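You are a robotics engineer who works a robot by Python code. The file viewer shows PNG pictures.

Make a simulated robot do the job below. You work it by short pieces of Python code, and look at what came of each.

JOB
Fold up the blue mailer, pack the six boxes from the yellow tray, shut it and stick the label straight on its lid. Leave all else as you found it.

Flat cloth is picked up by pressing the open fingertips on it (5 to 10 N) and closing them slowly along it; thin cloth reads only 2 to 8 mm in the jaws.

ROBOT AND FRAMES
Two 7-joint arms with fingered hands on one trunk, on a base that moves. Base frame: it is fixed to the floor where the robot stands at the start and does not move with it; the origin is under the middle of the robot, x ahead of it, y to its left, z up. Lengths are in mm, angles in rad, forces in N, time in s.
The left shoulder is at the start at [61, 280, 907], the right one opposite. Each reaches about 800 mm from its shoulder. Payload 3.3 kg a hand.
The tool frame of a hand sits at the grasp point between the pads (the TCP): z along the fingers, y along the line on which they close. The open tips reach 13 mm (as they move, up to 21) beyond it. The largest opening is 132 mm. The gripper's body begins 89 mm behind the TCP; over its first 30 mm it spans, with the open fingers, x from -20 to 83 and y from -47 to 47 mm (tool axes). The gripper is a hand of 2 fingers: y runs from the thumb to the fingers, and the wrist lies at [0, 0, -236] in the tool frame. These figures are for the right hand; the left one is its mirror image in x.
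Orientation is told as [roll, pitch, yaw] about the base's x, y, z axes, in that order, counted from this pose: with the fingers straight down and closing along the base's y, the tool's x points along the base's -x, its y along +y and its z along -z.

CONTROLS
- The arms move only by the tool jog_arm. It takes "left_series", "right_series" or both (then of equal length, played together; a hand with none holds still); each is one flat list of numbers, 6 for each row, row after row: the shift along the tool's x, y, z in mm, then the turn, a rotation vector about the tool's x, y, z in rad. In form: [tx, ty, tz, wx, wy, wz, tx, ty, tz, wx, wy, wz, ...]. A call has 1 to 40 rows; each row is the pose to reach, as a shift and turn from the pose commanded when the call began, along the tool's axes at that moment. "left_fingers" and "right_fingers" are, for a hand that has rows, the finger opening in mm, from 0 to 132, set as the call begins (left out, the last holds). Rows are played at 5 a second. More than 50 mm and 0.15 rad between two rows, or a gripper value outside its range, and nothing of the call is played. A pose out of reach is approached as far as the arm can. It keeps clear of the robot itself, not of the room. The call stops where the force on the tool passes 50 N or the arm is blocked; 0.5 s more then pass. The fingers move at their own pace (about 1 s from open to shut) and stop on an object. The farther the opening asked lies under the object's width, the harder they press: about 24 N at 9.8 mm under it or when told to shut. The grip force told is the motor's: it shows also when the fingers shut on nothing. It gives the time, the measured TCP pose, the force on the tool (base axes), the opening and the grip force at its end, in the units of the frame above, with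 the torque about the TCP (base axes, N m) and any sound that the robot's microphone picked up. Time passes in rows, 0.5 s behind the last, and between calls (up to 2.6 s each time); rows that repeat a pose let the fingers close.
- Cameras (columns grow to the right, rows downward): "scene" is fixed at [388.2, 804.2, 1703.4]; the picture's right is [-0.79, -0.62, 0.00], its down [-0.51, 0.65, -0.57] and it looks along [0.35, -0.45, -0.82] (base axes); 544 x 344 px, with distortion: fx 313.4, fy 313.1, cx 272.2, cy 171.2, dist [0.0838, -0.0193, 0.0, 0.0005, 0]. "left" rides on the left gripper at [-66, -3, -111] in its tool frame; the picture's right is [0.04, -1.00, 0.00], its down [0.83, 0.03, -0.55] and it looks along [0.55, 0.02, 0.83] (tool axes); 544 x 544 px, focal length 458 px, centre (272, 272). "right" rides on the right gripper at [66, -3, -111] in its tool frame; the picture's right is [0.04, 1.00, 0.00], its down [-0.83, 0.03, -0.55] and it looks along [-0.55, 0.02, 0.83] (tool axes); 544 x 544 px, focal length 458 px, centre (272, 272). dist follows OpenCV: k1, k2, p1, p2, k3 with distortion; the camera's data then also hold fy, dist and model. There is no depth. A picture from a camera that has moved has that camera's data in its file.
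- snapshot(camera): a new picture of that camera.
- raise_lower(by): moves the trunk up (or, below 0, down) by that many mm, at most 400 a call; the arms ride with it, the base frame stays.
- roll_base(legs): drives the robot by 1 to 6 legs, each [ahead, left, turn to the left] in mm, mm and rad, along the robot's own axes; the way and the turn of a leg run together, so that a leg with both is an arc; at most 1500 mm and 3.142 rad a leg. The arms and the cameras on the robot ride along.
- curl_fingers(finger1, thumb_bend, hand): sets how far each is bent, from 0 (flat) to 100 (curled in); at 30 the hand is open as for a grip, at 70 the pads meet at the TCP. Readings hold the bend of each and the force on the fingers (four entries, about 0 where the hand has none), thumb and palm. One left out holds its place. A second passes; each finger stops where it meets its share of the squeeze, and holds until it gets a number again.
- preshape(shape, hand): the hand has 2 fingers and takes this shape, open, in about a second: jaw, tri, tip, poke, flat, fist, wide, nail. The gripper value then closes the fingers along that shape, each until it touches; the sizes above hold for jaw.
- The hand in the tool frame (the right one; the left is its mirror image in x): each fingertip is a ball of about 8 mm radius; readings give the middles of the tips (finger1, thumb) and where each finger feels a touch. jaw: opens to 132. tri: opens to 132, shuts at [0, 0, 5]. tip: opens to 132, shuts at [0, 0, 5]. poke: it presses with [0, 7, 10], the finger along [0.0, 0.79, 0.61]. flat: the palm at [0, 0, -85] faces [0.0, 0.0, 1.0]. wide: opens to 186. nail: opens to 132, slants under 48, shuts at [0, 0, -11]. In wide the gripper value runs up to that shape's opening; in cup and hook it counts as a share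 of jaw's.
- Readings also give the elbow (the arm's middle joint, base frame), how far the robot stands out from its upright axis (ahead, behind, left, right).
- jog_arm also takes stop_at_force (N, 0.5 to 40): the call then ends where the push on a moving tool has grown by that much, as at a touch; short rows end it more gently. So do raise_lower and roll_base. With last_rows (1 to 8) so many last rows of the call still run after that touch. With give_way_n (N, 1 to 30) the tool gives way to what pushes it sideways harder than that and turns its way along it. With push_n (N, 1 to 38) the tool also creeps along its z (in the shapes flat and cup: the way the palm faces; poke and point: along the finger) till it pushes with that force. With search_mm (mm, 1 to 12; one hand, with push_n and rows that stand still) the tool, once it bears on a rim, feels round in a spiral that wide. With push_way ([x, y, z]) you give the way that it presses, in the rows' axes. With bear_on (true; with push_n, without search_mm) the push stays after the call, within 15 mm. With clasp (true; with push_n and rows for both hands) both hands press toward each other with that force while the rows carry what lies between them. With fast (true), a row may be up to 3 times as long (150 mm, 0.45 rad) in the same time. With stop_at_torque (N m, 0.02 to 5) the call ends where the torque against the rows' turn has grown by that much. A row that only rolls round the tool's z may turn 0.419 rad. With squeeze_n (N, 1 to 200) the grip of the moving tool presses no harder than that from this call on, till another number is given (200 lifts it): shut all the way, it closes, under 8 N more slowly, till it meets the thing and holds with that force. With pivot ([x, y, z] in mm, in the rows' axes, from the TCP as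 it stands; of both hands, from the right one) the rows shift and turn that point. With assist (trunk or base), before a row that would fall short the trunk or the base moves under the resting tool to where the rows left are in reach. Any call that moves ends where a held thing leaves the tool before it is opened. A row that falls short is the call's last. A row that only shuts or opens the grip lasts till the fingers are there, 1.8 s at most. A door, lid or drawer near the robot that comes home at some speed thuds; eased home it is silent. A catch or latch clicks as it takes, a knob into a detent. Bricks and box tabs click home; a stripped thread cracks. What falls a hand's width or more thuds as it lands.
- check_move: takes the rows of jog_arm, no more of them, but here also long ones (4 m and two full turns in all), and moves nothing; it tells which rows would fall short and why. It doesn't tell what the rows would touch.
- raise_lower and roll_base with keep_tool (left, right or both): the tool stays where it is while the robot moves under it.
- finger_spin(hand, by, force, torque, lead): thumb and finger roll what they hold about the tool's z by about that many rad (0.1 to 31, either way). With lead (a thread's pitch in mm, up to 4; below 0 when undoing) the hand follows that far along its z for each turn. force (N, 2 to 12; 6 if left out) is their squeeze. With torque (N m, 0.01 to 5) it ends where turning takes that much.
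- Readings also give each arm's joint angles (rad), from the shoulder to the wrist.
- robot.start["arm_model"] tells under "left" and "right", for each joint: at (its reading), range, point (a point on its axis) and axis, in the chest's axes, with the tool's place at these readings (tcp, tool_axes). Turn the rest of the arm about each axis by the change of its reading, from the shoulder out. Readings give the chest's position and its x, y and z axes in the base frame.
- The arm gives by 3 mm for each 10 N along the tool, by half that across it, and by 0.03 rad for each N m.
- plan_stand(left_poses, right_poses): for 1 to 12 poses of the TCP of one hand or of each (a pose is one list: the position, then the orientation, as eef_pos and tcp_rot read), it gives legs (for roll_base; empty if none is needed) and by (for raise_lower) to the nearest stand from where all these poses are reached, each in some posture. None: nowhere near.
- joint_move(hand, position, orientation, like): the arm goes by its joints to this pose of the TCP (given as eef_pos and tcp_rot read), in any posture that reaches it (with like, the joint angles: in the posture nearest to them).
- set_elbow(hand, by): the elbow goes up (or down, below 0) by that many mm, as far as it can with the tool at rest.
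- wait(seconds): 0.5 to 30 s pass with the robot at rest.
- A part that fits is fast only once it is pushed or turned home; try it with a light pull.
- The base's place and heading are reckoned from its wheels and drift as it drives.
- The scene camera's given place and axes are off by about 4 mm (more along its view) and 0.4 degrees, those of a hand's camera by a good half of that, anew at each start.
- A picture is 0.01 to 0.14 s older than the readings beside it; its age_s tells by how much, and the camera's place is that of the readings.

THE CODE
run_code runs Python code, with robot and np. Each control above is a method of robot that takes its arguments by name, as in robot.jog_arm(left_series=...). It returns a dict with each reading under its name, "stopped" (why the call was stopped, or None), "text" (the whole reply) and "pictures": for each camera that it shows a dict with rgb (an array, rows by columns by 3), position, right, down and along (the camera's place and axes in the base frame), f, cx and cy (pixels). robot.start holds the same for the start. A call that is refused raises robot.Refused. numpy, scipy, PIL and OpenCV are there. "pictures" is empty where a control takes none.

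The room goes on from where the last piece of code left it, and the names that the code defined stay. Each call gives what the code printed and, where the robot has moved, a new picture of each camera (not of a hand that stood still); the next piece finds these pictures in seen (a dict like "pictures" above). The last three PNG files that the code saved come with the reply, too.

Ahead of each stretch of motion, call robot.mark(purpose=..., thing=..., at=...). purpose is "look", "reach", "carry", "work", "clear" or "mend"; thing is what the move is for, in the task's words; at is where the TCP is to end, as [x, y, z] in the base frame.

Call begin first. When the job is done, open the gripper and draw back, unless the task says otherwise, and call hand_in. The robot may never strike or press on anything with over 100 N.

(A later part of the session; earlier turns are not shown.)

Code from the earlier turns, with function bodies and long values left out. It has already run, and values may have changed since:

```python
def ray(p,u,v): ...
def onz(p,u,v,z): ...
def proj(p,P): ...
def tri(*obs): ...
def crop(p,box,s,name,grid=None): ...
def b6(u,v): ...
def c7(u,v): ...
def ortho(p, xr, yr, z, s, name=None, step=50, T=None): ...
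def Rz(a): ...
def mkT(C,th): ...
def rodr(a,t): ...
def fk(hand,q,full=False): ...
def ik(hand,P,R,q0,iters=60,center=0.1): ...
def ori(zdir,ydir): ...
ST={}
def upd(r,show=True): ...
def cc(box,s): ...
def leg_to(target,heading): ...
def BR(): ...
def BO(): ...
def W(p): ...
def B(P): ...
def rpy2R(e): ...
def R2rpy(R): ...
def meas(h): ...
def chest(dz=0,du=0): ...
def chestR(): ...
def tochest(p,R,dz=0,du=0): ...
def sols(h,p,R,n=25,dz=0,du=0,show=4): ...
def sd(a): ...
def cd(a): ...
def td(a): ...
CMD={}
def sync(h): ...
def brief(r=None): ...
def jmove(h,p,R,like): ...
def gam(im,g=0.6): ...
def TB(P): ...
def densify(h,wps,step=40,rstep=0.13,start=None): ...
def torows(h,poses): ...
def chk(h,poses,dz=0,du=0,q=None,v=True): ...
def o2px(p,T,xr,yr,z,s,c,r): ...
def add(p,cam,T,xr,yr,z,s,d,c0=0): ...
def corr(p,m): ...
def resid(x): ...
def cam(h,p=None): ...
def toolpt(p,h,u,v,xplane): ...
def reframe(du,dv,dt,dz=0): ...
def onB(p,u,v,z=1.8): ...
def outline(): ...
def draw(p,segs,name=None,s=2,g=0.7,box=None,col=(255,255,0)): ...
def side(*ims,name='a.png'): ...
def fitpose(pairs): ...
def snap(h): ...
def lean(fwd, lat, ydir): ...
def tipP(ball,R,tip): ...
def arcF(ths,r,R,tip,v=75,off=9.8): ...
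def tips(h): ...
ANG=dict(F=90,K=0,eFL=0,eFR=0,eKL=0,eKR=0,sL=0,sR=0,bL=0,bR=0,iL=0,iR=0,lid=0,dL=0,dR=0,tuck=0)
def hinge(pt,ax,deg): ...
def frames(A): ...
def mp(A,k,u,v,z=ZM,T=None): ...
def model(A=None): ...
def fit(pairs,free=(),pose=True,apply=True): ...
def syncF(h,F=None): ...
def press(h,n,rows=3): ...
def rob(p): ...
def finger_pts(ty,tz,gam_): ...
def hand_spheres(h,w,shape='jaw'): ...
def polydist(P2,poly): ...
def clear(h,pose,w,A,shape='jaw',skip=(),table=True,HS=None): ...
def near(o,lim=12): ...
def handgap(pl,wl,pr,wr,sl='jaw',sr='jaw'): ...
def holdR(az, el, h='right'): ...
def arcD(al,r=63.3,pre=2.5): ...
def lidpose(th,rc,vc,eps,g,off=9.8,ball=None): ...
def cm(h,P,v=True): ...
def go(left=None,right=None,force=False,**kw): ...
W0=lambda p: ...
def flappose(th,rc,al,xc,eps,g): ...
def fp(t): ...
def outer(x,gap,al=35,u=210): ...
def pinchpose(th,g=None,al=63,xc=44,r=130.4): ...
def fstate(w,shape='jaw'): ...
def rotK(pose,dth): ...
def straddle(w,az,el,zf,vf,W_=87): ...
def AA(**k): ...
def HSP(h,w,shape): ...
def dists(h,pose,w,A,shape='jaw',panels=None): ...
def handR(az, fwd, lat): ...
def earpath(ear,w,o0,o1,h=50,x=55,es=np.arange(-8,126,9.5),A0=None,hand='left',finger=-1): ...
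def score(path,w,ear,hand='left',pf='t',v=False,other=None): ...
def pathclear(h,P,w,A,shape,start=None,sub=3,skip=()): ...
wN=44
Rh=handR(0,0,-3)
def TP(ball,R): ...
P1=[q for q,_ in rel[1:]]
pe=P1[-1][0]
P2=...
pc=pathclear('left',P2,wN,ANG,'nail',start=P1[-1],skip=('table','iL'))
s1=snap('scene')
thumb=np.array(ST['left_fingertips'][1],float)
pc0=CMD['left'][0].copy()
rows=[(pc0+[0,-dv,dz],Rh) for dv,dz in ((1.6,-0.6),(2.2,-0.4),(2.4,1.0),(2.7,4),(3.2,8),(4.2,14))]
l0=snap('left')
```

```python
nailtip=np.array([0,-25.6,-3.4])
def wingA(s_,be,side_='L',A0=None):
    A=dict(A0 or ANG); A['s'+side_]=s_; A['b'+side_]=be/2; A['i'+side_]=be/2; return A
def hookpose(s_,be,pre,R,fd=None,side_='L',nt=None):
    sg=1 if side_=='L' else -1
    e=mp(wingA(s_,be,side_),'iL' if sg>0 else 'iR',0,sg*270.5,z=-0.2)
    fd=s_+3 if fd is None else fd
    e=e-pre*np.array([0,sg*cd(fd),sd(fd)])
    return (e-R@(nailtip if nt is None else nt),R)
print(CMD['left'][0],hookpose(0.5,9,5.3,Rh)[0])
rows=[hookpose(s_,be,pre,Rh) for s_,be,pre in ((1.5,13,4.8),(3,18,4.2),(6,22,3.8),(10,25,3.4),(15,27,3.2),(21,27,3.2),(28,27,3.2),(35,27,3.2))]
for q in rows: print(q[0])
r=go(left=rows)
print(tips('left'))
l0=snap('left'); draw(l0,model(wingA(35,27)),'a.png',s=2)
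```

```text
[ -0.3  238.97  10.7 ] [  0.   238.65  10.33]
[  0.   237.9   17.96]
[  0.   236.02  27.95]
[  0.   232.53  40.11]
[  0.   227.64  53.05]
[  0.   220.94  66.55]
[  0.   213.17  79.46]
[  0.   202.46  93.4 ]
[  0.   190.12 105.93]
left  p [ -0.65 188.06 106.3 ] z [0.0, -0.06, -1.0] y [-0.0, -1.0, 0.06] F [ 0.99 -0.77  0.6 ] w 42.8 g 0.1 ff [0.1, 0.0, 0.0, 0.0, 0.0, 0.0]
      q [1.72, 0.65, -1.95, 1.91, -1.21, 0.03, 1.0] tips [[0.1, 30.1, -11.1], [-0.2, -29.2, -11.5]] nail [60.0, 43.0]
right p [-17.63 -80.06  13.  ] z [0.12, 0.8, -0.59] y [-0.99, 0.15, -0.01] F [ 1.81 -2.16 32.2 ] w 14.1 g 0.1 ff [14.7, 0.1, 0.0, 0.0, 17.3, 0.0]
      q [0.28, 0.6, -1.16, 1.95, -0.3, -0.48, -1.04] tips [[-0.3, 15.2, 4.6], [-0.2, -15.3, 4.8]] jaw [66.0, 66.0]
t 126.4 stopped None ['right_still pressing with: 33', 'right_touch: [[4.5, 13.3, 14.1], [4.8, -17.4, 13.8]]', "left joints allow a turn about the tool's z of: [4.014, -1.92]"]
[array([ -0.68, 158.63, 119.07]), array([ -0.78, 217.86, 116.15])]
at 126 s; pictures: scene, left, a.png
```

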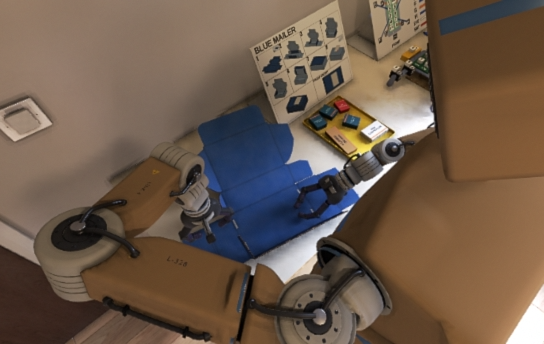

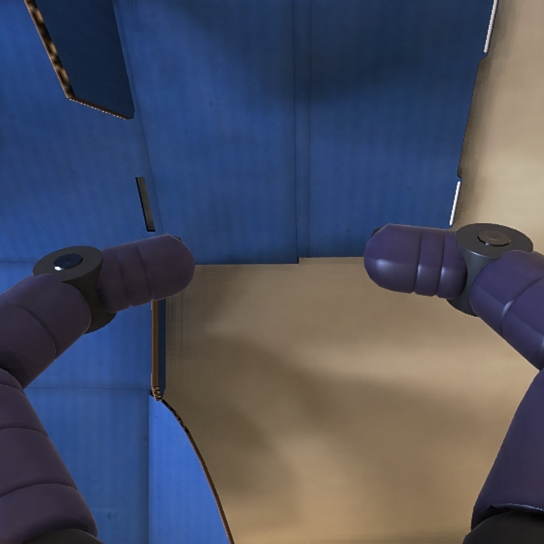

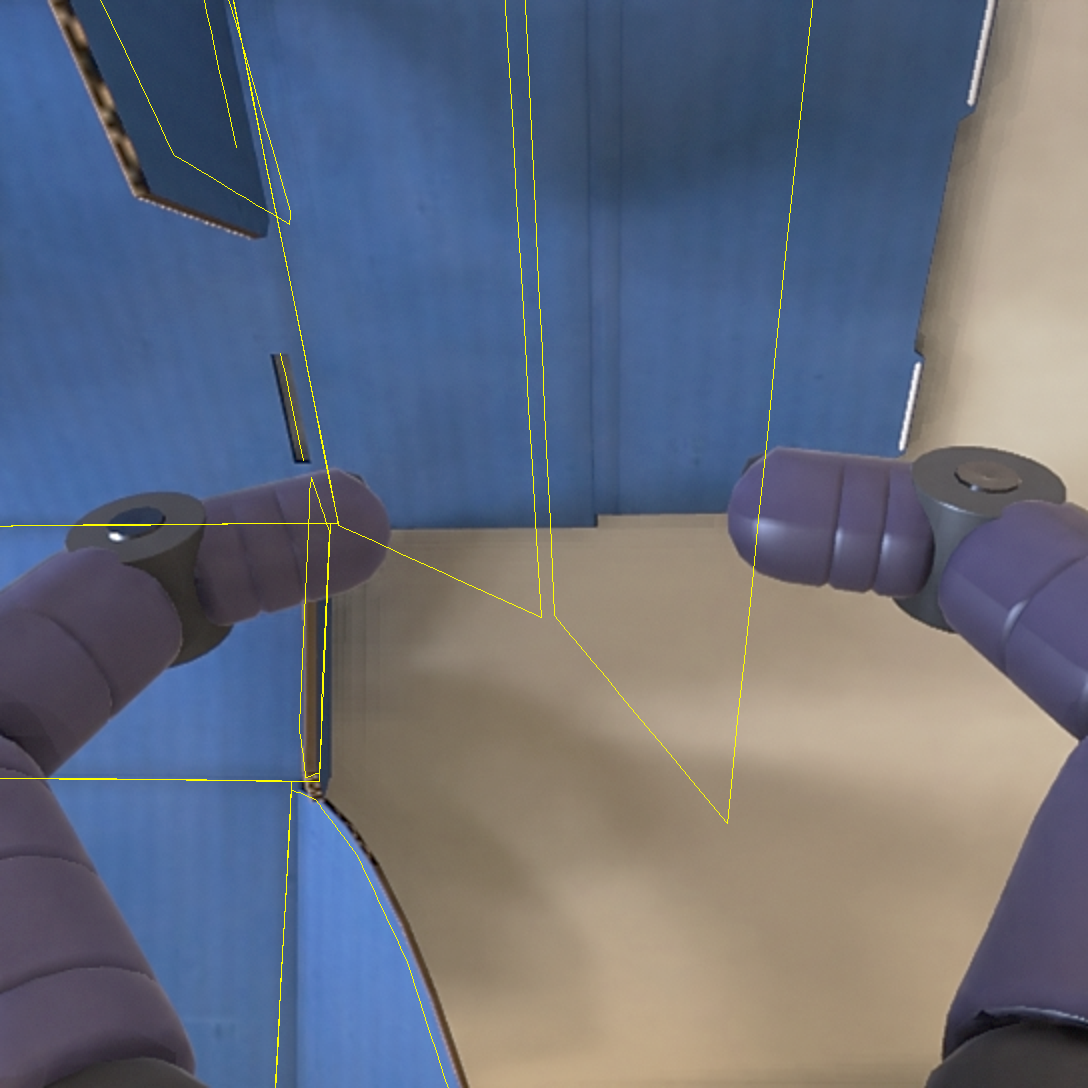

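```python
ANG['eFL']=84
robot.mark(purpose='mend',thing='left side wing of the mailer',at=W(TP([-8,280,14],Rh)).tolist())
r=go(left=densify('left',[(TP([-5,270,62],Rh),Rh,45),(TP([-8,281,14],Rh),Rh,30)]))
l0=snap('left'); draw(l0,model(),'a.png',s=2)
print(tips('left'))
```

```text
left  p [ -8.77 248.1    3.2 ] z [0.0, -0.05, -1.0] y [-0.0, -1.0, 0.05] F [-0.37 -0.16  0.2 ] w 42.8 g 0.0 ff [0.0, 0.0, 0.0, 0.1, 0.0, 0.0]
      q [1.48, 0.73, -2.04, 1.66, -1.0, -0.08, 0.67] tips [[0.1, 30.1, -11.1], [-0.2, -29.2, -11.5]] nail [60.0, 43.0]
right p [-17.76 -80.01  13.  ] z [0.12, 0.8, -0.59] y [-0.99, 0.15, -0.01] F [ 1.62 -1.48 32.2 ] w 14.2 g 0.1 ff [14.0, 0.0, 0.0, 0.0, 18.5, 0.0]
      q [0.28, 0.6, -1.16, 1.95, -0.3, -0.48, -1.04] tips [[-0.3, 15.2, 4.6], [-0.2, -15.3, 4.8]] jaw [66.0, 66.0]
t 127.6 stopped None ['right_still pressing with: 33', 'right_touch: [[4.3, 14.4, 14.1], [4.4, -16.9, 14.0]]', "left joints allow a turn about the tool's z of: [3.84, -2.443]"]
[array([ -8.72, 218.64,  15.91]), array([ -8.93, 277.88,  13.11])]
at 128 s; pictures: scene, left, a.png
```

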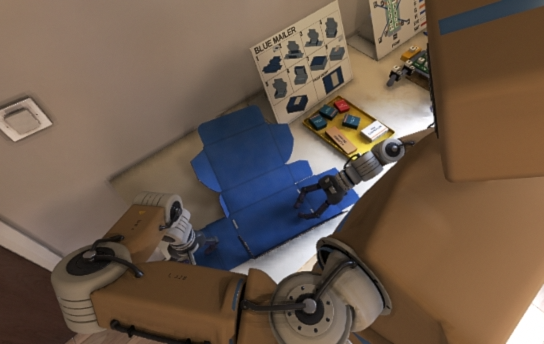

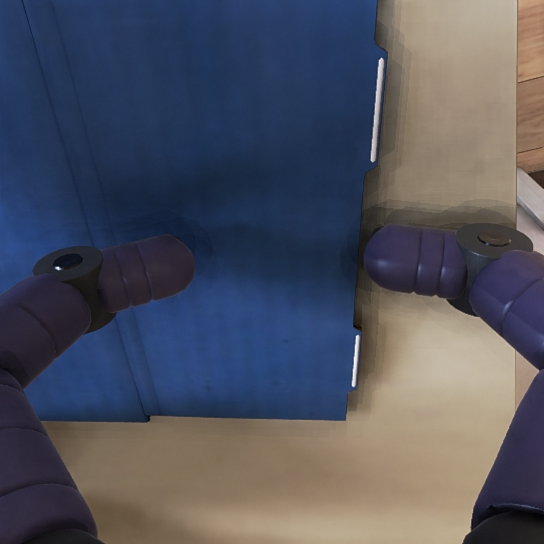

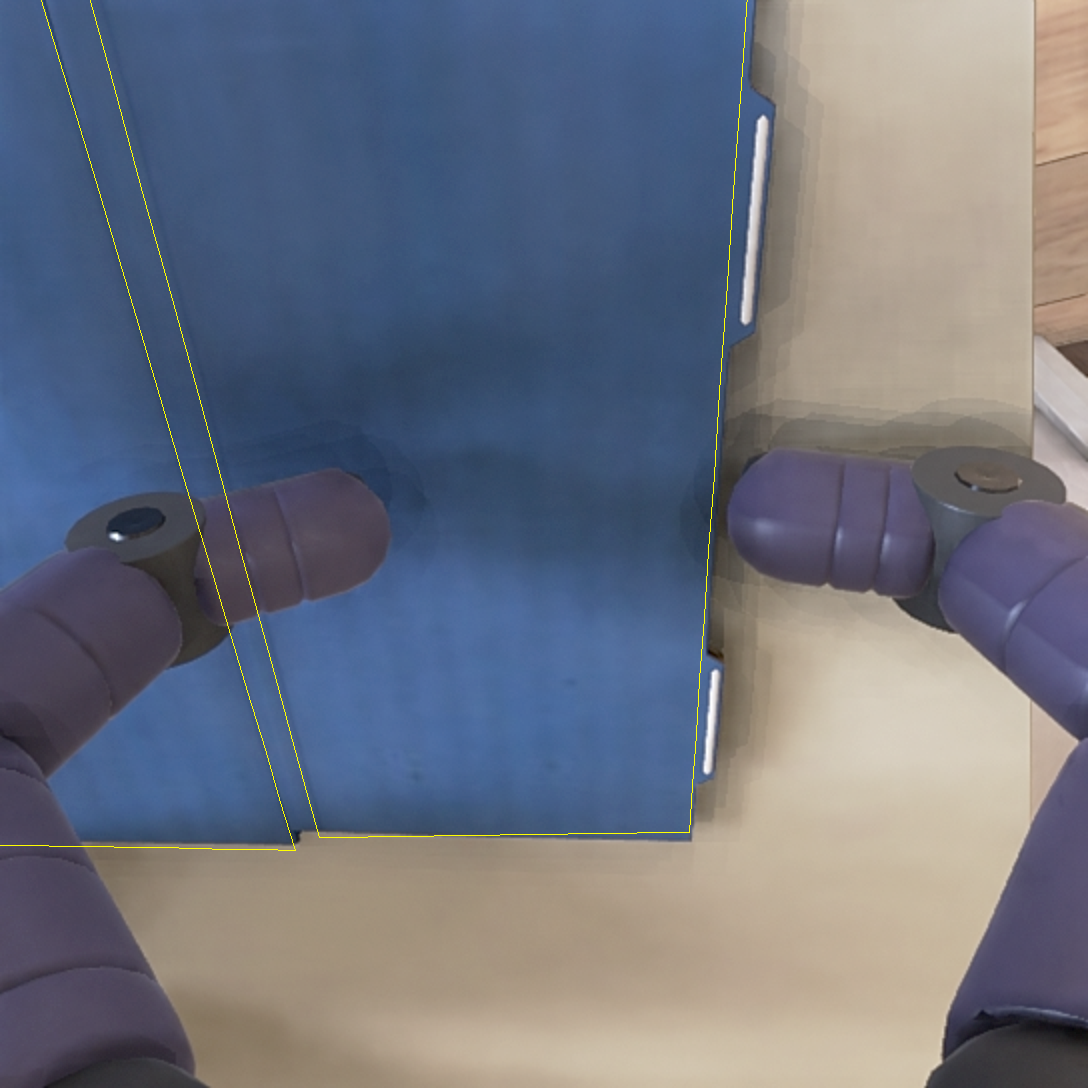

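```python
Rh2=handR(0,0,-4.5)
thumb=np.array([0,-30.2,-11.3])
def ballpose(s_,be,pre,R,off,fd=None,side_='L',u=-8,tip=None,fb=0.5):
    sg=1 if side_=='L' else -1
    A=dict(ANG); A['s'+side_]=s_; A['b'+side_]=be*fb; A['i'+side_]=be*(1-fb)
    e=mp(A,'i'+side_,u,sg*270.8,z=0)
    fd=s_+3 if fd is None else fd
    e=e+np.array([0,sg*8.3*cd(off),8.3*sd(off)])-pre*np.array([0,sg*cd(fd),sd(fd)])
    return (e-R@(thumb if tip is None else tip),R)
robot.mark(purpose='work',thing='left side wing of the mailer',at=W(ballpose(100,30,2,Rh2,20)[0]).tolist())
rows=[(TP([-8,282,9],Rh2),Rh2),(TP([-8,281.5,7.0],Rh2),Rh2),(TP([-8,278,7.0],Rh2),Rh2),(TP([-8,275,7.0],Rh2),Rh2)]
r=go(left=rows)
print(tips('left'))
l0=snap('left'); draw(l0,model(),'a.png',s=4,box=(250,150,520,440))
```

```text
left  p [ -7.21 244.52  -1.8 ] z [-0.0, -0.07, -1.0] y [-0.0, -1.0, 0.07] F [0.71 2.38 1.3 ] w 47.6 g 0.1 ff [0.0, 0.0, 0.0, 0.1, 2.9, 0.1]
      q [1.46, 0.73, -2.04, 1.64, -0.98, -0.07, 0.65] tips [[0.1, 30.1, -11.1], [0.1, -32.4, -10.9]] nail [60.0, 41.0]
right p [-17.76 -80.01  13.  ] z [0.12, 0.8, -0.59] y [-0.99, 0.15, -0.01] F [ 1.46 -3.62 33.2 ] w 14.2 g 0.1 ff [14.2, 0.0, 0.0, 0.1, 18.5, 0.1]
      q [0.28, 0.6, -1.16, 1.95, -0.3, -0.48, -1.04] tips [[-0.3, 15.2, 4.6], [-0.2, -15.3, 4.8]] jaw [66.0, 66.0]
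t 128.6 stopped None ['left_touch: [-, [0.0, -27.5, -7.0]]', 'right_still pressing with: 33', 'right_touch: [[4.4, 13.6, 14.7], [5.0, -16.7, 14.5]]', "left joints allow a turn about the tool's z of: [3.84, -2.443]"]
[array([ -7.18, 215.33,  11.49]), array([ -7.03, 277.64,   6.67])]
at 129 s; pictures: scene, left, a.png
```

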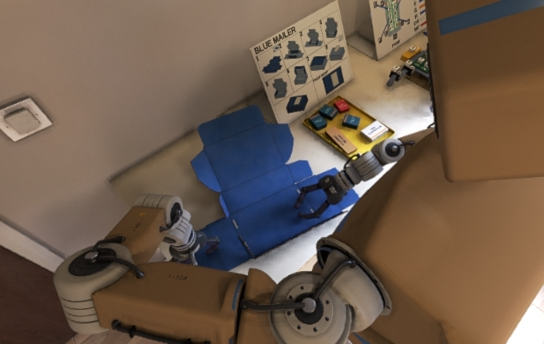

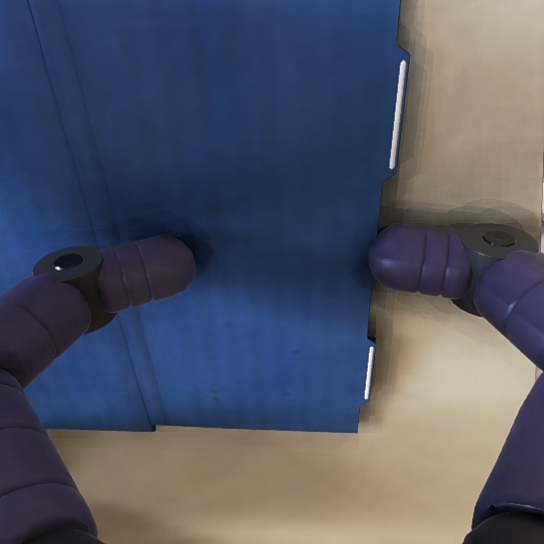

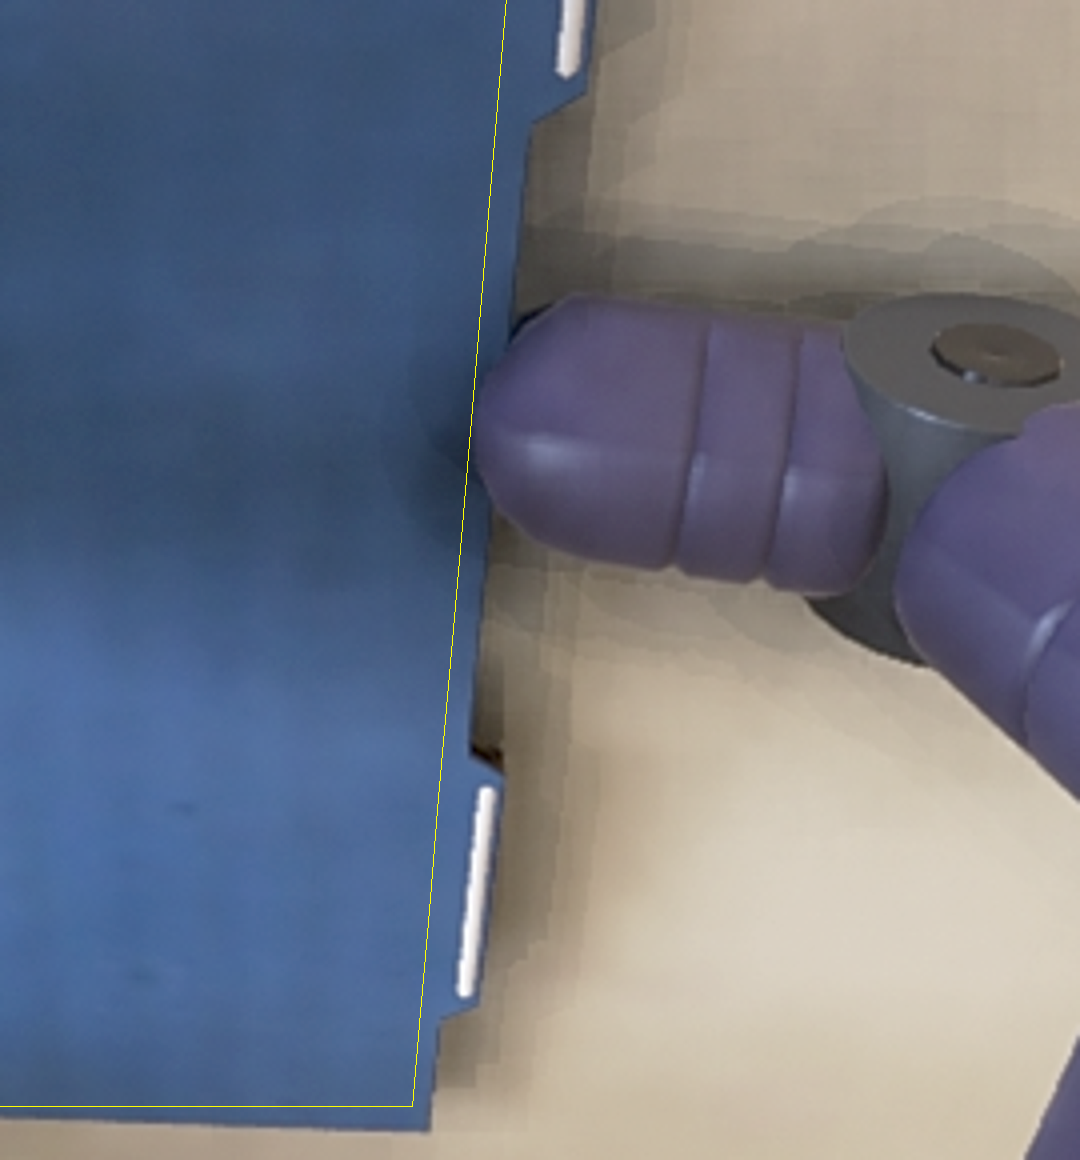

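```python
rows=[(TP([-8,273.6,7.0],Rh2),Rh2)]+[ballpose(0,be,4.6,Rh2,28,fd=be*0.7,fb=0.35) for be in (6,12,19,27,36,45)]
for q in rows: print(q[0]+Rh2@thumb)
r=go(left=rows)
print(tips('left'))
l0=snap('left'); draw(l0,model(AA(bL=16,iL=29)),'a.png',s=2)
```

```text
[ -8.  273.6   7. ]
[ -8.   273.24  11.25]
[ -8.   272.19  18.53]
[ -8.   270.01  26.84]
[ -8.   266.31  35.91]
[ -8.   260.69  45.4 ]
[ -8.   253.67  53.88]
left  p [ -8.76 225.53  44.5 ] z [0.0, -0.07, -1.0] y [0.0, -1.0, 0.07] F [-1.06  6.19  3.6 ] w 43.3 g 0.0 ff [0.1, 0.1, 0.0, 0.1, 9.2, 0.1]
      q [1.59, 0.73, -2.02, 1.8, -1.09, -0.04, 0.8] tips [[0.1, 30.1, -11.1], [0.5, -30.8, -12.1]] nail [60.0, 42.0]
right p [-18.07 -80.04  13.1 ] z [0.12, 0.8, -0.59] y [-0.99, 0.15, -0.0] F [ 2.02 -4.14 32.3 ] w 13.4 g 0.1 ff [15.6, 0.0, 0.1, 0.1, 17.5, 0.0]
      q [0.28, 0.6, -1.16, 1.96, -0.3, -0.48, -1.03] tips [[-0.3, 15.2, 4.6], [0.5, -15.4, 5.3]] jaw [66.0, 66.0]
t 130.4 stopped None ['left_touch: [-, [0.5, -26.7, -5.2]]', 'right_still pressing with: 33', 'right_touch: [[5.3, 13.8, 14.1], [5.0, -18.2, 13.6]]', "left joints allow a turn about the tool's z of: [3.84, -2.269]"]
[array([ -8.62, 196.28,  57.68]), array([ -8.31, 257.1 ,  54.42])]
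at 131 s; pictures: scene, left, a.png
```

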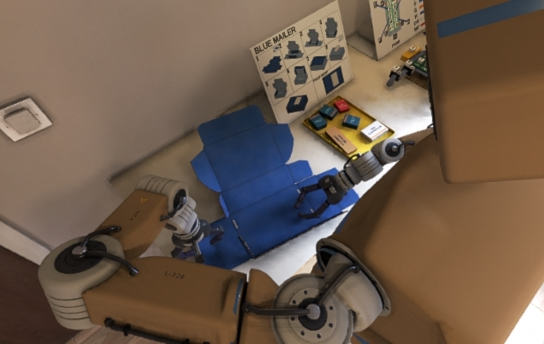

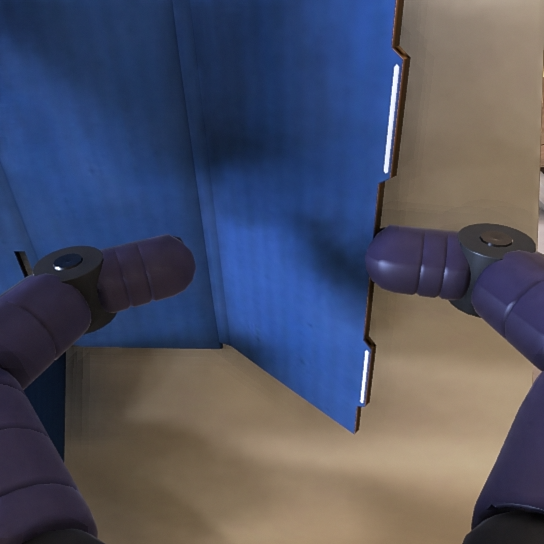

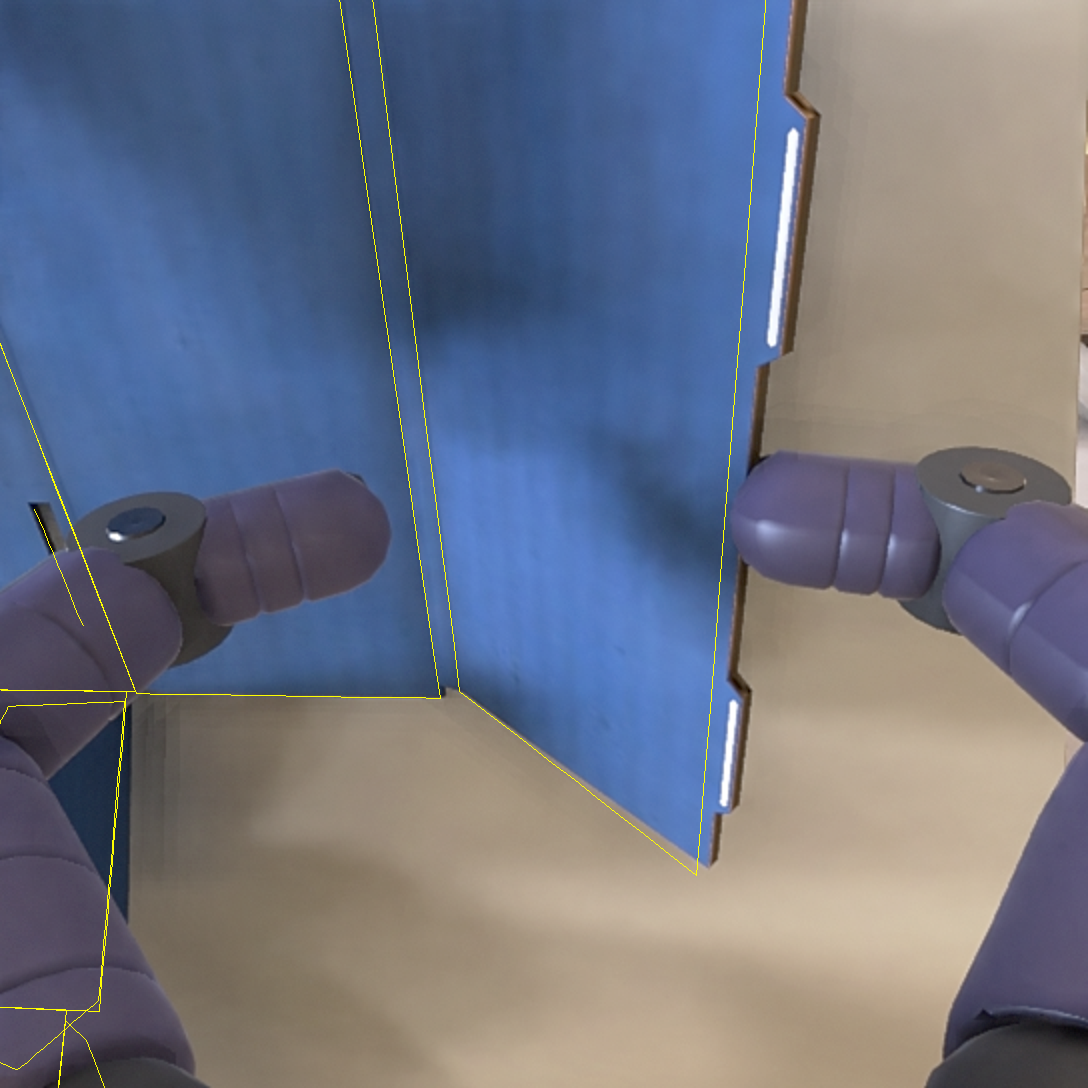

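```python
def wp(s_,be,pre,lat,fd=None):
    R=handR(0,0,lat); return ballpose(s_,be,pre,R,45+(lat+4.5),fd=fd,fb=0.45)
print(CMD['left'][0]+Rh2@thumb, wp(0,43,4.6,-4.5,30)[0]+Rh2@thumb)
rows=[wp(0,45,4.4,-11,30),wp(1,47,3.5,-17,22),wp(5,47,2.2,-18),wp(11,46,2,-18),wp(20,45,2,-18),wp(30,45,2,-17)]
for q in rows: print(q[0]+q[1]@thumb)
r=go(left=rows)
print(tips('left'))
l0=snap('left'); draw(l0,model(wingA(30,45)),'a.png',s=2)
```

```text
[ -8.   253.67  53.88] [ -8.   253.75  54.46]
[ -8.   252.81  55.76]
[ -8.   251.12  60.02]
[ -8.   248.04  69.68]
[ -8.   241.91  81.34]
[ -8.   229.74  97.86]
[ -8.   212.01 114.48]
left  p [ -7.82 179.48 114.1 ] z [-0.0, -0.29, -0.96] y [-0.0, -0.96, 0.29] F [0.03 1.43 0.1 ] w 43.2 g 0.1 ff [0.1, 0.1, 0.0, 0.0, 1.5, 0.0]
      q [1.7, 0.83, -1.93, 1.9, -1.08, 0.19, 0.84] tips [[0.1, 30.1, -11.1], [-0.1, -30.1, -11.0]] nail [60.0, 44.0]
right p [-17.81 -80.14  13.1 ] z [0.12, 0.8, -0.59] y [-0.99, 0.15, -0.0] F [ 1.85 -3.01 32.8 ] w 13.5 g 0.1 ff [14.3, 0.0, 0.0, 0.0, 18.2, 0.1]
      q [0.28, 0.6, -1.16, 1.96, -0.3, -0.48, -1.03] tips [[-0.3, 15.2, 4.6], [-0.2, -15.1, 5.1]] jaw [66.0, 66.0]
t 132.2 stopped None ['left_touch: [-, [0.6, -24.8, -4.2]]', 'right_still pressing with: 33', 'right_touch: [[5.0, 13.9, 13.7], [5.3, -17.2, 13.8]]', "left joints allow a turn about the tool's z of: [3.84, -2.269]"]
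[array([ -7.77, 153.85, 133.39]), array([ -7.81, 211.48, 115.97])]
at 132 s; pictures: scene, left, a.png
```

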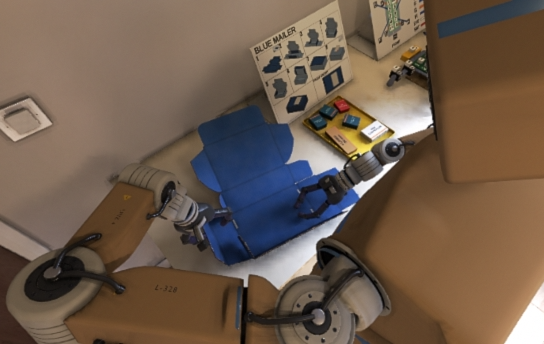

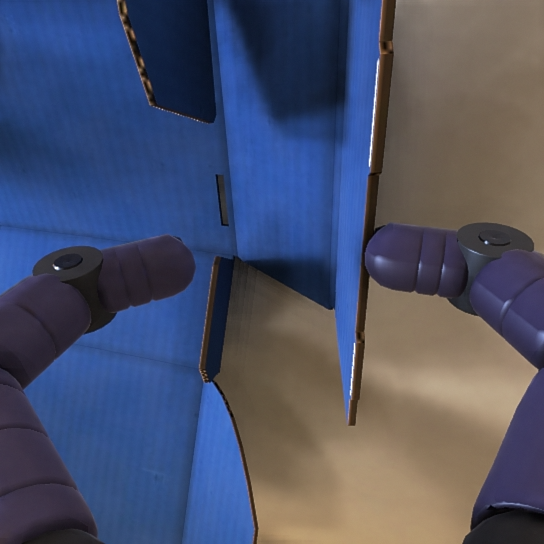

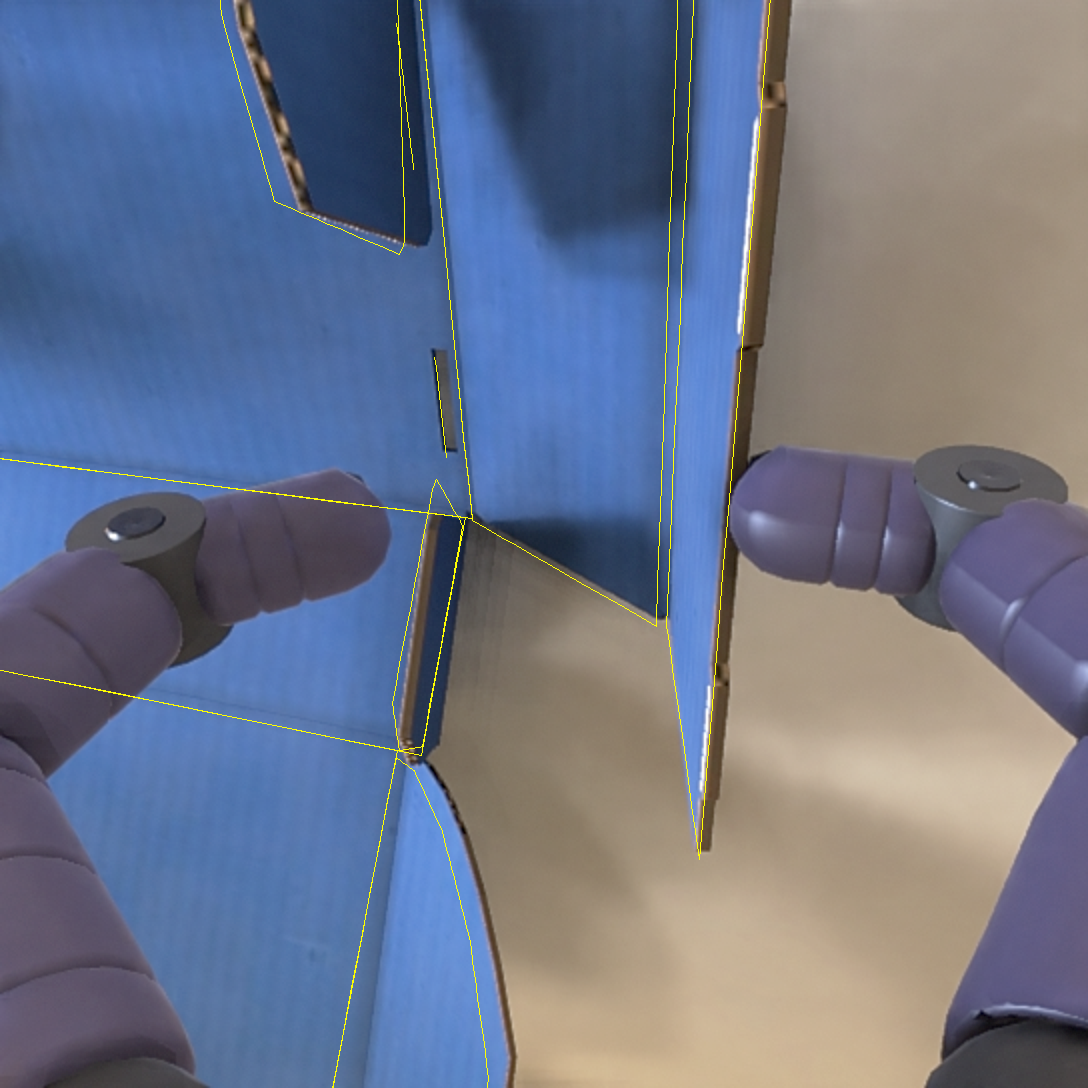

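```python
rows=[wp(s_,be,1.2,lat) for s_,be,lat in ((39,47,-16),(49,48,-14),(59,48,-12),(69,48,-10),(78,48,-8),(87,47,-6),(96,47,-5))]
for q in rows: print(q[0]+q[1]@thumb)
print(handgap(rows[-1],wN,meas('right'),12,'nail','jaw'))
r=go(left=rows)
print(tips('left'))
l0=snap('left'); r0=snap('right'); A=wingA(96,47); A['eKL']=100; A['eFL']=102
side(draw(l0,model(A),None,s=1),draw(r0,model(A),None,s=1))
```

```text
[ -8.   191.85 127.44]
[ -8.   168.23 137.06]
[ -8.   144.61 142.57]
[ -8.   120.43 143.92]
[ -8.    98.76 141.57]
[ -8.    78.7  136.77]
[ -8.    58.81 127.93]
(112.5, 'fmid', 'lamp')
left  p [ -8.14  27.01 119.4 ] z [-0.0, -0.09, -1.0] y [0.0, -1.0, 0.09] F [-0.17  1.89  1.4 ] w 47.4 g 0.0 ff [0.0, 0.1, 0.0, 0.0, 1.8, 0.0]
      q [1.71, 0.22, -1.84, 1.94, -1.22, 0.04, 1.48] tips [[0.1, 30.1, -11.1], [-0.9, -29.5, -10.0]] nail [60.0, 46.0]
right p [-17.94 -80.09  13.1 ] z [0.12, 0.8, -0.59] y [-0.99, 0.15, -0.0] F [ 1.73 -1.21 32.3 ] w 12.7 g 0.1 ff [15.8, 0.0, 0.0, 0.0, 16.6, 0.0]
      q [0.28, 0.6, -1.16, 1.96, -0.3, -0.48, -1.03] tips [[-0.3, 15.2, 4.6], [-0.2, -15.1, 5.1]] jaw [66.0, 66.0]
t 134.2 stopped None ['left_touch: [-, [-0.7, -25.1, -1.3]]', 'right_still pressing with: 33', 'right_touch: [[5.1, 14.3, 14.5], [5.1, -17.1, 14.0]]', "left joints allow a turn about the tool's z of: [4.712, -1.571]"]
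[array([ -7.86,  -2.01, 133.07]), array([ -9.16,  57.26, 126.8 ])]
at 134 s; pictures: scene, left, a.png
```

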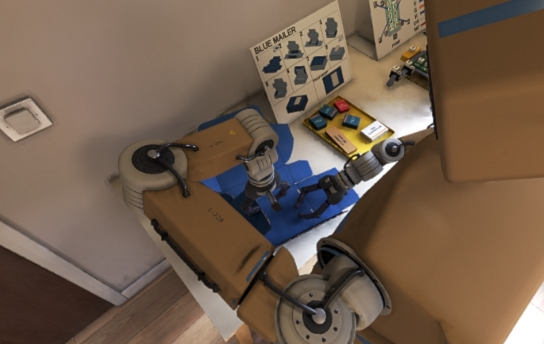

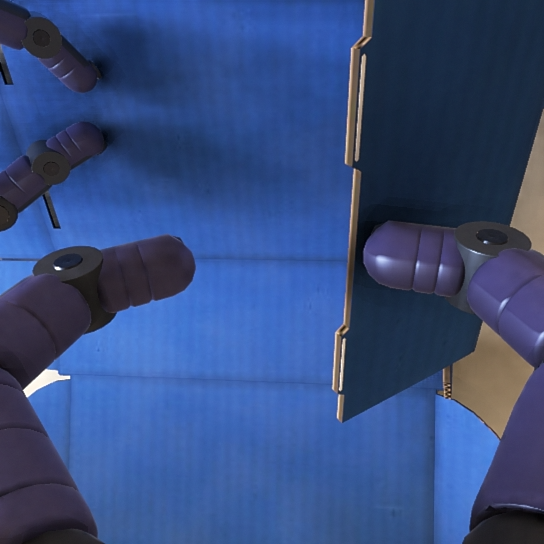

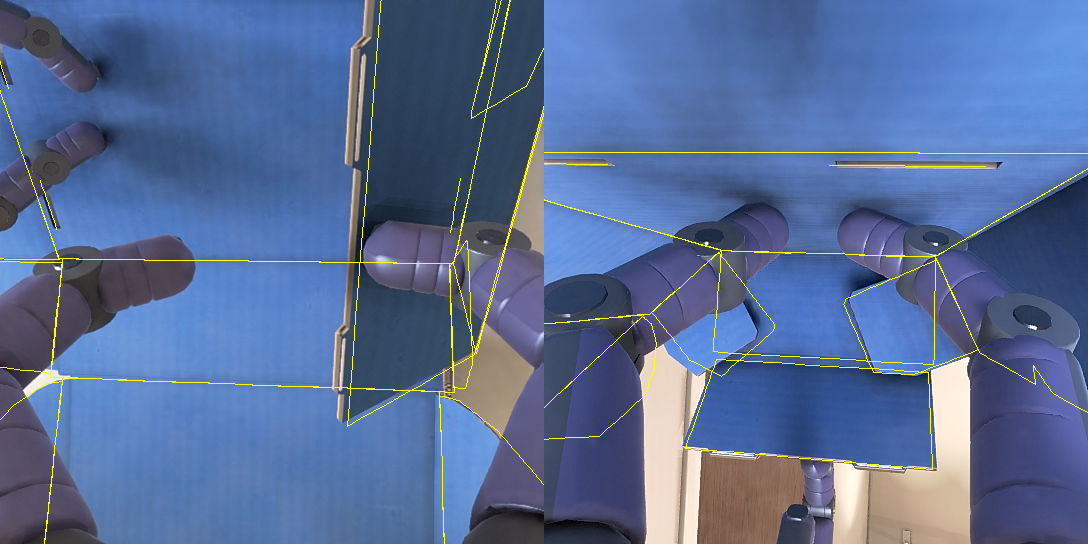

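```python
def handRR(az,fwd,lat): return lean(fwd,-lat,(sd(az),cd(az),0))
print(handRR(0,10,-20))
Arest=AA(sL=47,bL=11,iL=11,eFL=82,eKL=76,F=64,K=43)
Aup=AA(sL=47,bL=11,iL=11,eFL=88,eKL=88,F=90,K=90,eFR=78,eKR=78)
pkR=earpath('eKR',wN,(-50,10,-20),(-22,12,-20),es=np.linspace(-10,160,12),A0=Arest,hand='right')
pfR=earpath('eFR',wN,(45,10,-15),(8,8,-20),es=np.linspace(-10,160,12),h=48,A0=dict(Arest,eKR=76),hand='right')
print(score(pkR,wN,'eKR','right'),score(pfR,wN,'eFR','right'))
print(fstate(90,'nail'),fstate(90,'jaw'))
res=[]
for w in (70,90,110):
  for az in (-25,-35,-45,-55):
    for ln in (0,6,12):
      for cu,cv in ((0,30),(0,45),(5,40),(-5,40),(0,60)):
        y=np.array([sd(az),-cd(az),0]); xh=np.cross(y,[0,0,-1.]); z=np.array([0,0,-cd(ln)])+xh*sd(ln)
        R=ori(z,y); pose=(np.array([cu,cv,11.5])-R@np.array([0,0,5.]),R)
        m=min(min(x.min() for k,x in dists('left',pose,w,A,'jaw')[0].items() if k not in('base','table')) for A in (Arest,Aup))
        g=min(handgap(pose,w,q,wN,'jaw','nail')[0] for q,_ in pkR[-4:]+pfR[-4:])
        res.append((round(min(m,g),1),round(m,1),g,w,az,ln,cu,cv))
res.sort(reverse=True)
for x in res[:25]: print(x)
```

```text
[[-0.98 -0.06  0.16]
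 [ 0.    0.94  0.34]
 [-0.17  0.33 -0.93]]
(np.float64(10.920840577908006), ('eKR', np.str_('tmid'), 160), np.float64(1.1684314455010334)) (np.float64(10.289837322816195), ('eFR', np.str_('tmid'), 160), np.float64(1.446951196844859))
(53.3, 5, np.float64(16.916666666666668)) (53.3, 5, np.float64(16.916666666666668))
(17.1, np.float64(17.4), 17.1, 70, -55, 12, 5, 40)
(16.2, np.float64(19.1), 16.2, 70, -55, 6, 5, 40)
(15.5, np.float64(17.8), 15.5, 70, -55, 6, 0, 45)
(15.4, np.float64(15.9), 15.4, 90, -55, 12, 5, 40)
(15.0, np.float64(20.9), 15.0, 70, -45, 12, 5, 40)
(14.7, np.float64(14.7), 14.7, 90, -55, 6, 5, 40)
(14.6, np.float64(16.2), 14.6, 70, -45, 12, 0, 45)
(np.float64(14.6), np.float64(14.6), 17.5, 70, -55, 12, 0, 45)
(14.4, np.float64(19.9), 14.4, 70, -45, 6, 0, 45)
(14.0, np.float64(18.9), 14.0, 110, -45, 12, 5, 40)
(14.0, np.float64(15.9), 14.0, 70, -25, 6, 5, 40)
(14.0, np.float64(14.1), 14.0, 90, -25, 6, 5, 40)
(13.9, np.float64(16.1), 13.9, 90, -55, 6, 0, 45)
(13.7, np.float64(19.5), 13.7, 90, -45, 12, 5, 40)
(np.float64(13.6), np.float64(13.6), 22.5, 70, -55, 0, 0, 60)
(np.float64(13.6), np.float64(13.6), 21.9, 90, -55, 0, 0, 60)
(13.3, np.float64(15.8), 13.3, 110, -45, 6, 0, 45)
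(13.3, np.float64(14.3), 13.3, 110, -45, 12, 0, 45)
(np.float64(13.3), np.float64(13.3), 15.2, 70, -25, 0, 0, 45)
(13.2, np.float64(24.8), 13.2, 70, -45, 6, 5, 40)
(13.1, np.float64(18.5), 13.1, 90, -45, 6, 0, 45)
(13.0, np.float64(19.6), 13.0, 70, -35, 6, 5, 40)
(12.9, np.float64(14.7), 12.9, 90, -45, 12, 0, 45)
(np.float64(12.9), np.float64(12.9), 16.0, 90, -55, 12, 0, 45)
(12.6, np.float64(14.8), 12.6, 70, -35, 6, 0, 45)
at 134 s; pictures: none, as the robot has not moved
```

```python
def holdpose(az,ln,cu,cv,zt,hand='left'):
    y=np.array([sd(az),-cd(az),0]); xh=np.cross(y,[0,0,-1.]); z=np.array([0,0,-cd(ln)])+xh*sd(ln)
    R=ori(z,y); return (np.array([cu,cv,zt])-R@np.array([0,0,5.]),R)
HL=holdpose(-45,10,4,42,12.5)
Ra=handR(-3,0,-5); Rb=handR(-10,1,-4); Rc=handR(-17,2,-4)
rows=[(TP([-8,56,140],Ra),Ra),(TP([-6,58,158],Rb),Rb),(TP([-2,60,174],Rc),Rc)]
robot.mark(purpose='clear',thing='left side wing of the mailer',at=W(rows[-1][0]).tolist())
r=go(left=rows)
l0=snap('left'); r0=snap('right'); s1=snap('scene')
side(draw(l0,model(Arest),None,s=1),draw(r0,model(Arest),None,s=1))
draw(s1,model(Arest),'s.png',s=5,box=(160,120,360,290))
```

```text
left  p [-10.78  29.57 164.2 ] z [0.03, -0.07, -1.0] y [-0.3, -0.95, 0.06] F [0.01 0.22 0.1 ] w 43.4 g 0.2 ff [0.0, 0.1, 0.0, 0.0, 0.0, 0.0]
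      q [1.88, 0.22, -1.84, 2.05, -1.19, 0.13, 1.28] tips [[0.1, 30.1, -11.1], [0.3, -30.3, -9.8]] nail [60.0, 43.0]
right p [-17.72 -80.1   13.1 ] z [0.12, 0.8, -0.59] y [-0.99, 0.15, -0.0] F [ 1.67 -0.58 32.  ] w 13.5 g 0.0 ff [14.7, 0.0, 0.0, 0.0, 17.7, 0.0]
      q [0.28, 0.6, -1.16, 1.96, -0.3, -0.48, -1.03] tips [[-0.3, 15.2, 4.6], [-0.2, -15.1, 5.1]] jaw [66.0, 66.0]
t 135.3 stopped None ['right_still pressing with: 33', 'right_touch: [[5.3, 13.8, 14.4], [5.9, -17.0, 14.4]]', "left joints allow a turn about the tool's z of: [4.363, -1.745]"]
at 135 s; pictures: scene, left, a.png, s.png
```

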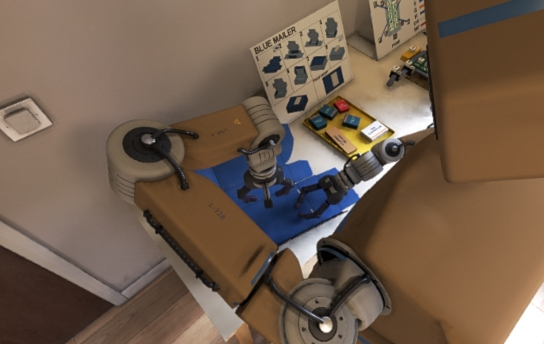

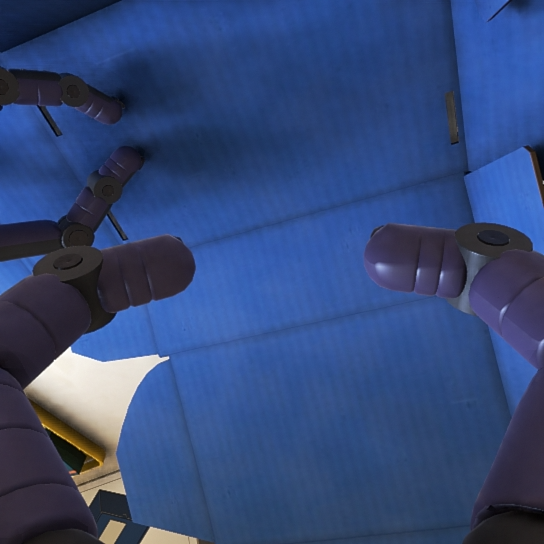

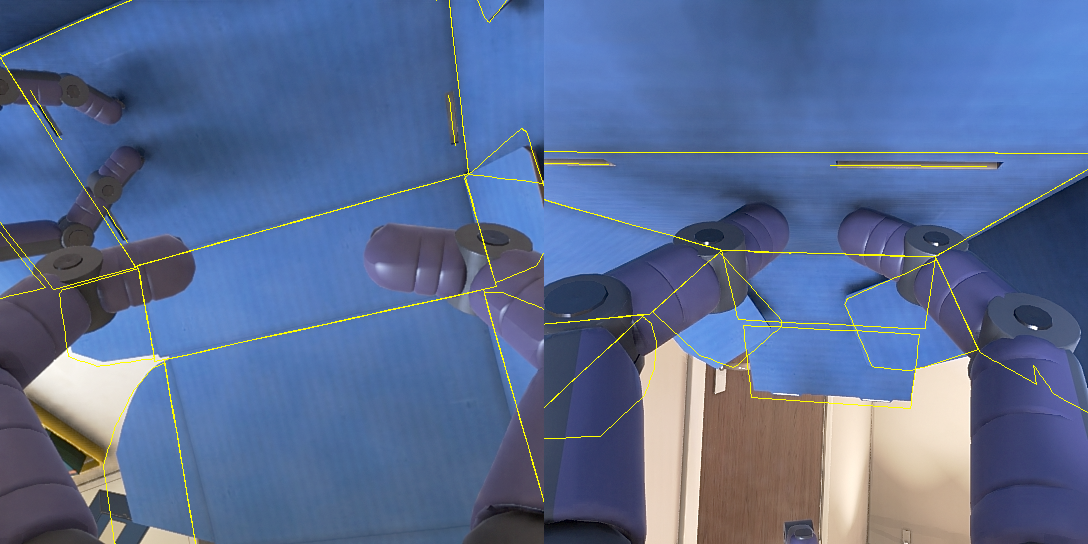

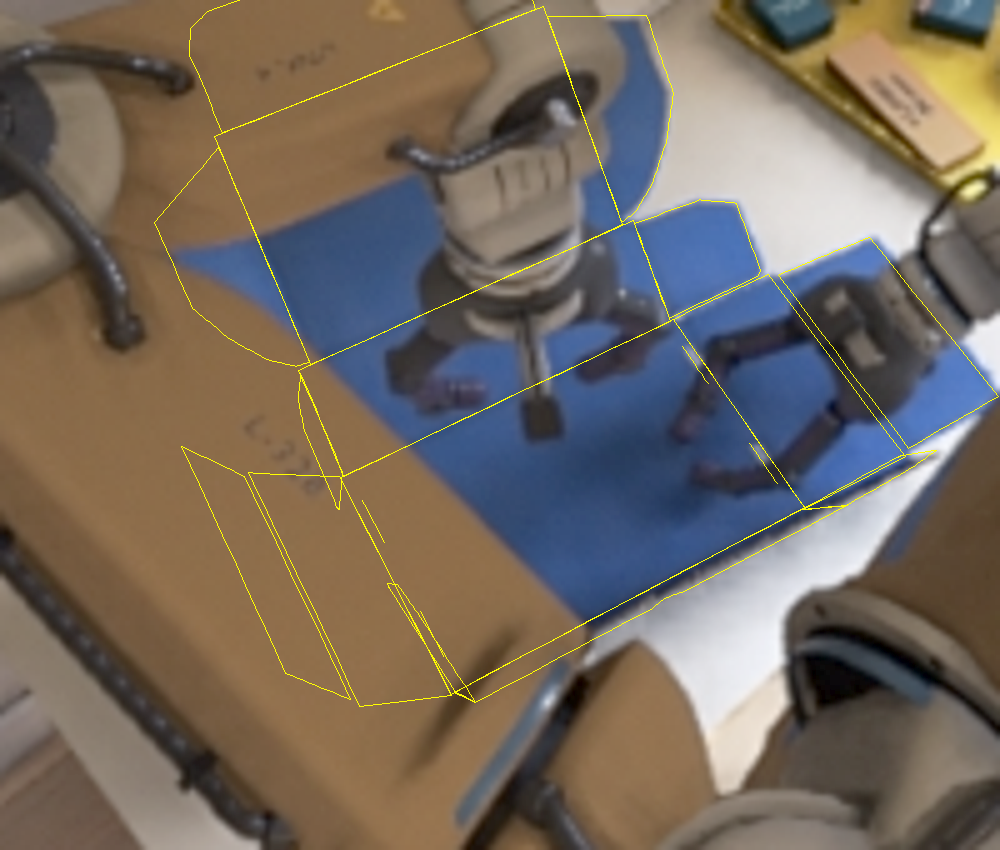

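```python
ANG.update(sL=46,bL=10,iL=10,eFL=82,eKL=74,F=64,K=41)
HL=holdpose(-45,10,4,42,14.5)
P=densify('left',[(HL[0]+[-2,-2,40],HL[1],35),(HL[0]+[0,0,8],HL[1],32),(HL[0],HL[1])])
print(len(P),pathclear('left',P,90,ANG,'jaw',skip=('base','table')),handgap(HL,90,meas('right'),13,'jaw','jaw'))
robot.mark(purpose='reach',thing='base of the mailer (hold it down)',at=W(HL[0]).tolist())
r=go(left=P,lf=90)
print(tips('left'))
```

```text
7 (26.6, ('eFL', 'cam', 6)) (62.0, 'fdist', 'ftip')
left  p [ 2.76 42.32 17.3 ] z [0.12, -0.12, -0.99] y [-0.71, -0.71, -0.0] F [-0.3  0.2 -1.4] w 88.7 g 0.1 ff [0.0, 0.0, 0.0, 0.1, 0.0, 0.1]
      q [1.53, 0.24, -2.1, 1.86, -0.9, -0.29, 0.52] tips [[0.3, 53.4, 5.3], [-0.1, -53.4, 4.8]] nail [43.0, 43.0]
right p [-17.8  -79.92  13.  ] z [0.12, 0.8, -0.59] y [-0.99, 0.15, -0.0] F [ 1.61 -1.7  31.4 ] w 14.4 g 0.1 ff [14.3, 0.0, 0.1, 0.1, 18.0, 0.0]
      q [0.28, 0.6, -1.16, 1.95, -0.3, -0.48, -1.03] tips [[-0.3, 15.2, 4.6], [-0.2, -15.1, 5.1]] jaw [66.0, 66.0]
t 137.0 stopped None ['right_still pressing with: 33', 'right_touch: [[5.1, 13.4, 14.4], [4.6, -17.4, 14.0]]', "left joints allow a turn about the tool's z of: [3.665, -2.618]"]
[array([-34.24,   3.82,  11.97]), array([41.13, 79.49, 12.71])]
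at 137 s; pictures: scene, left
```

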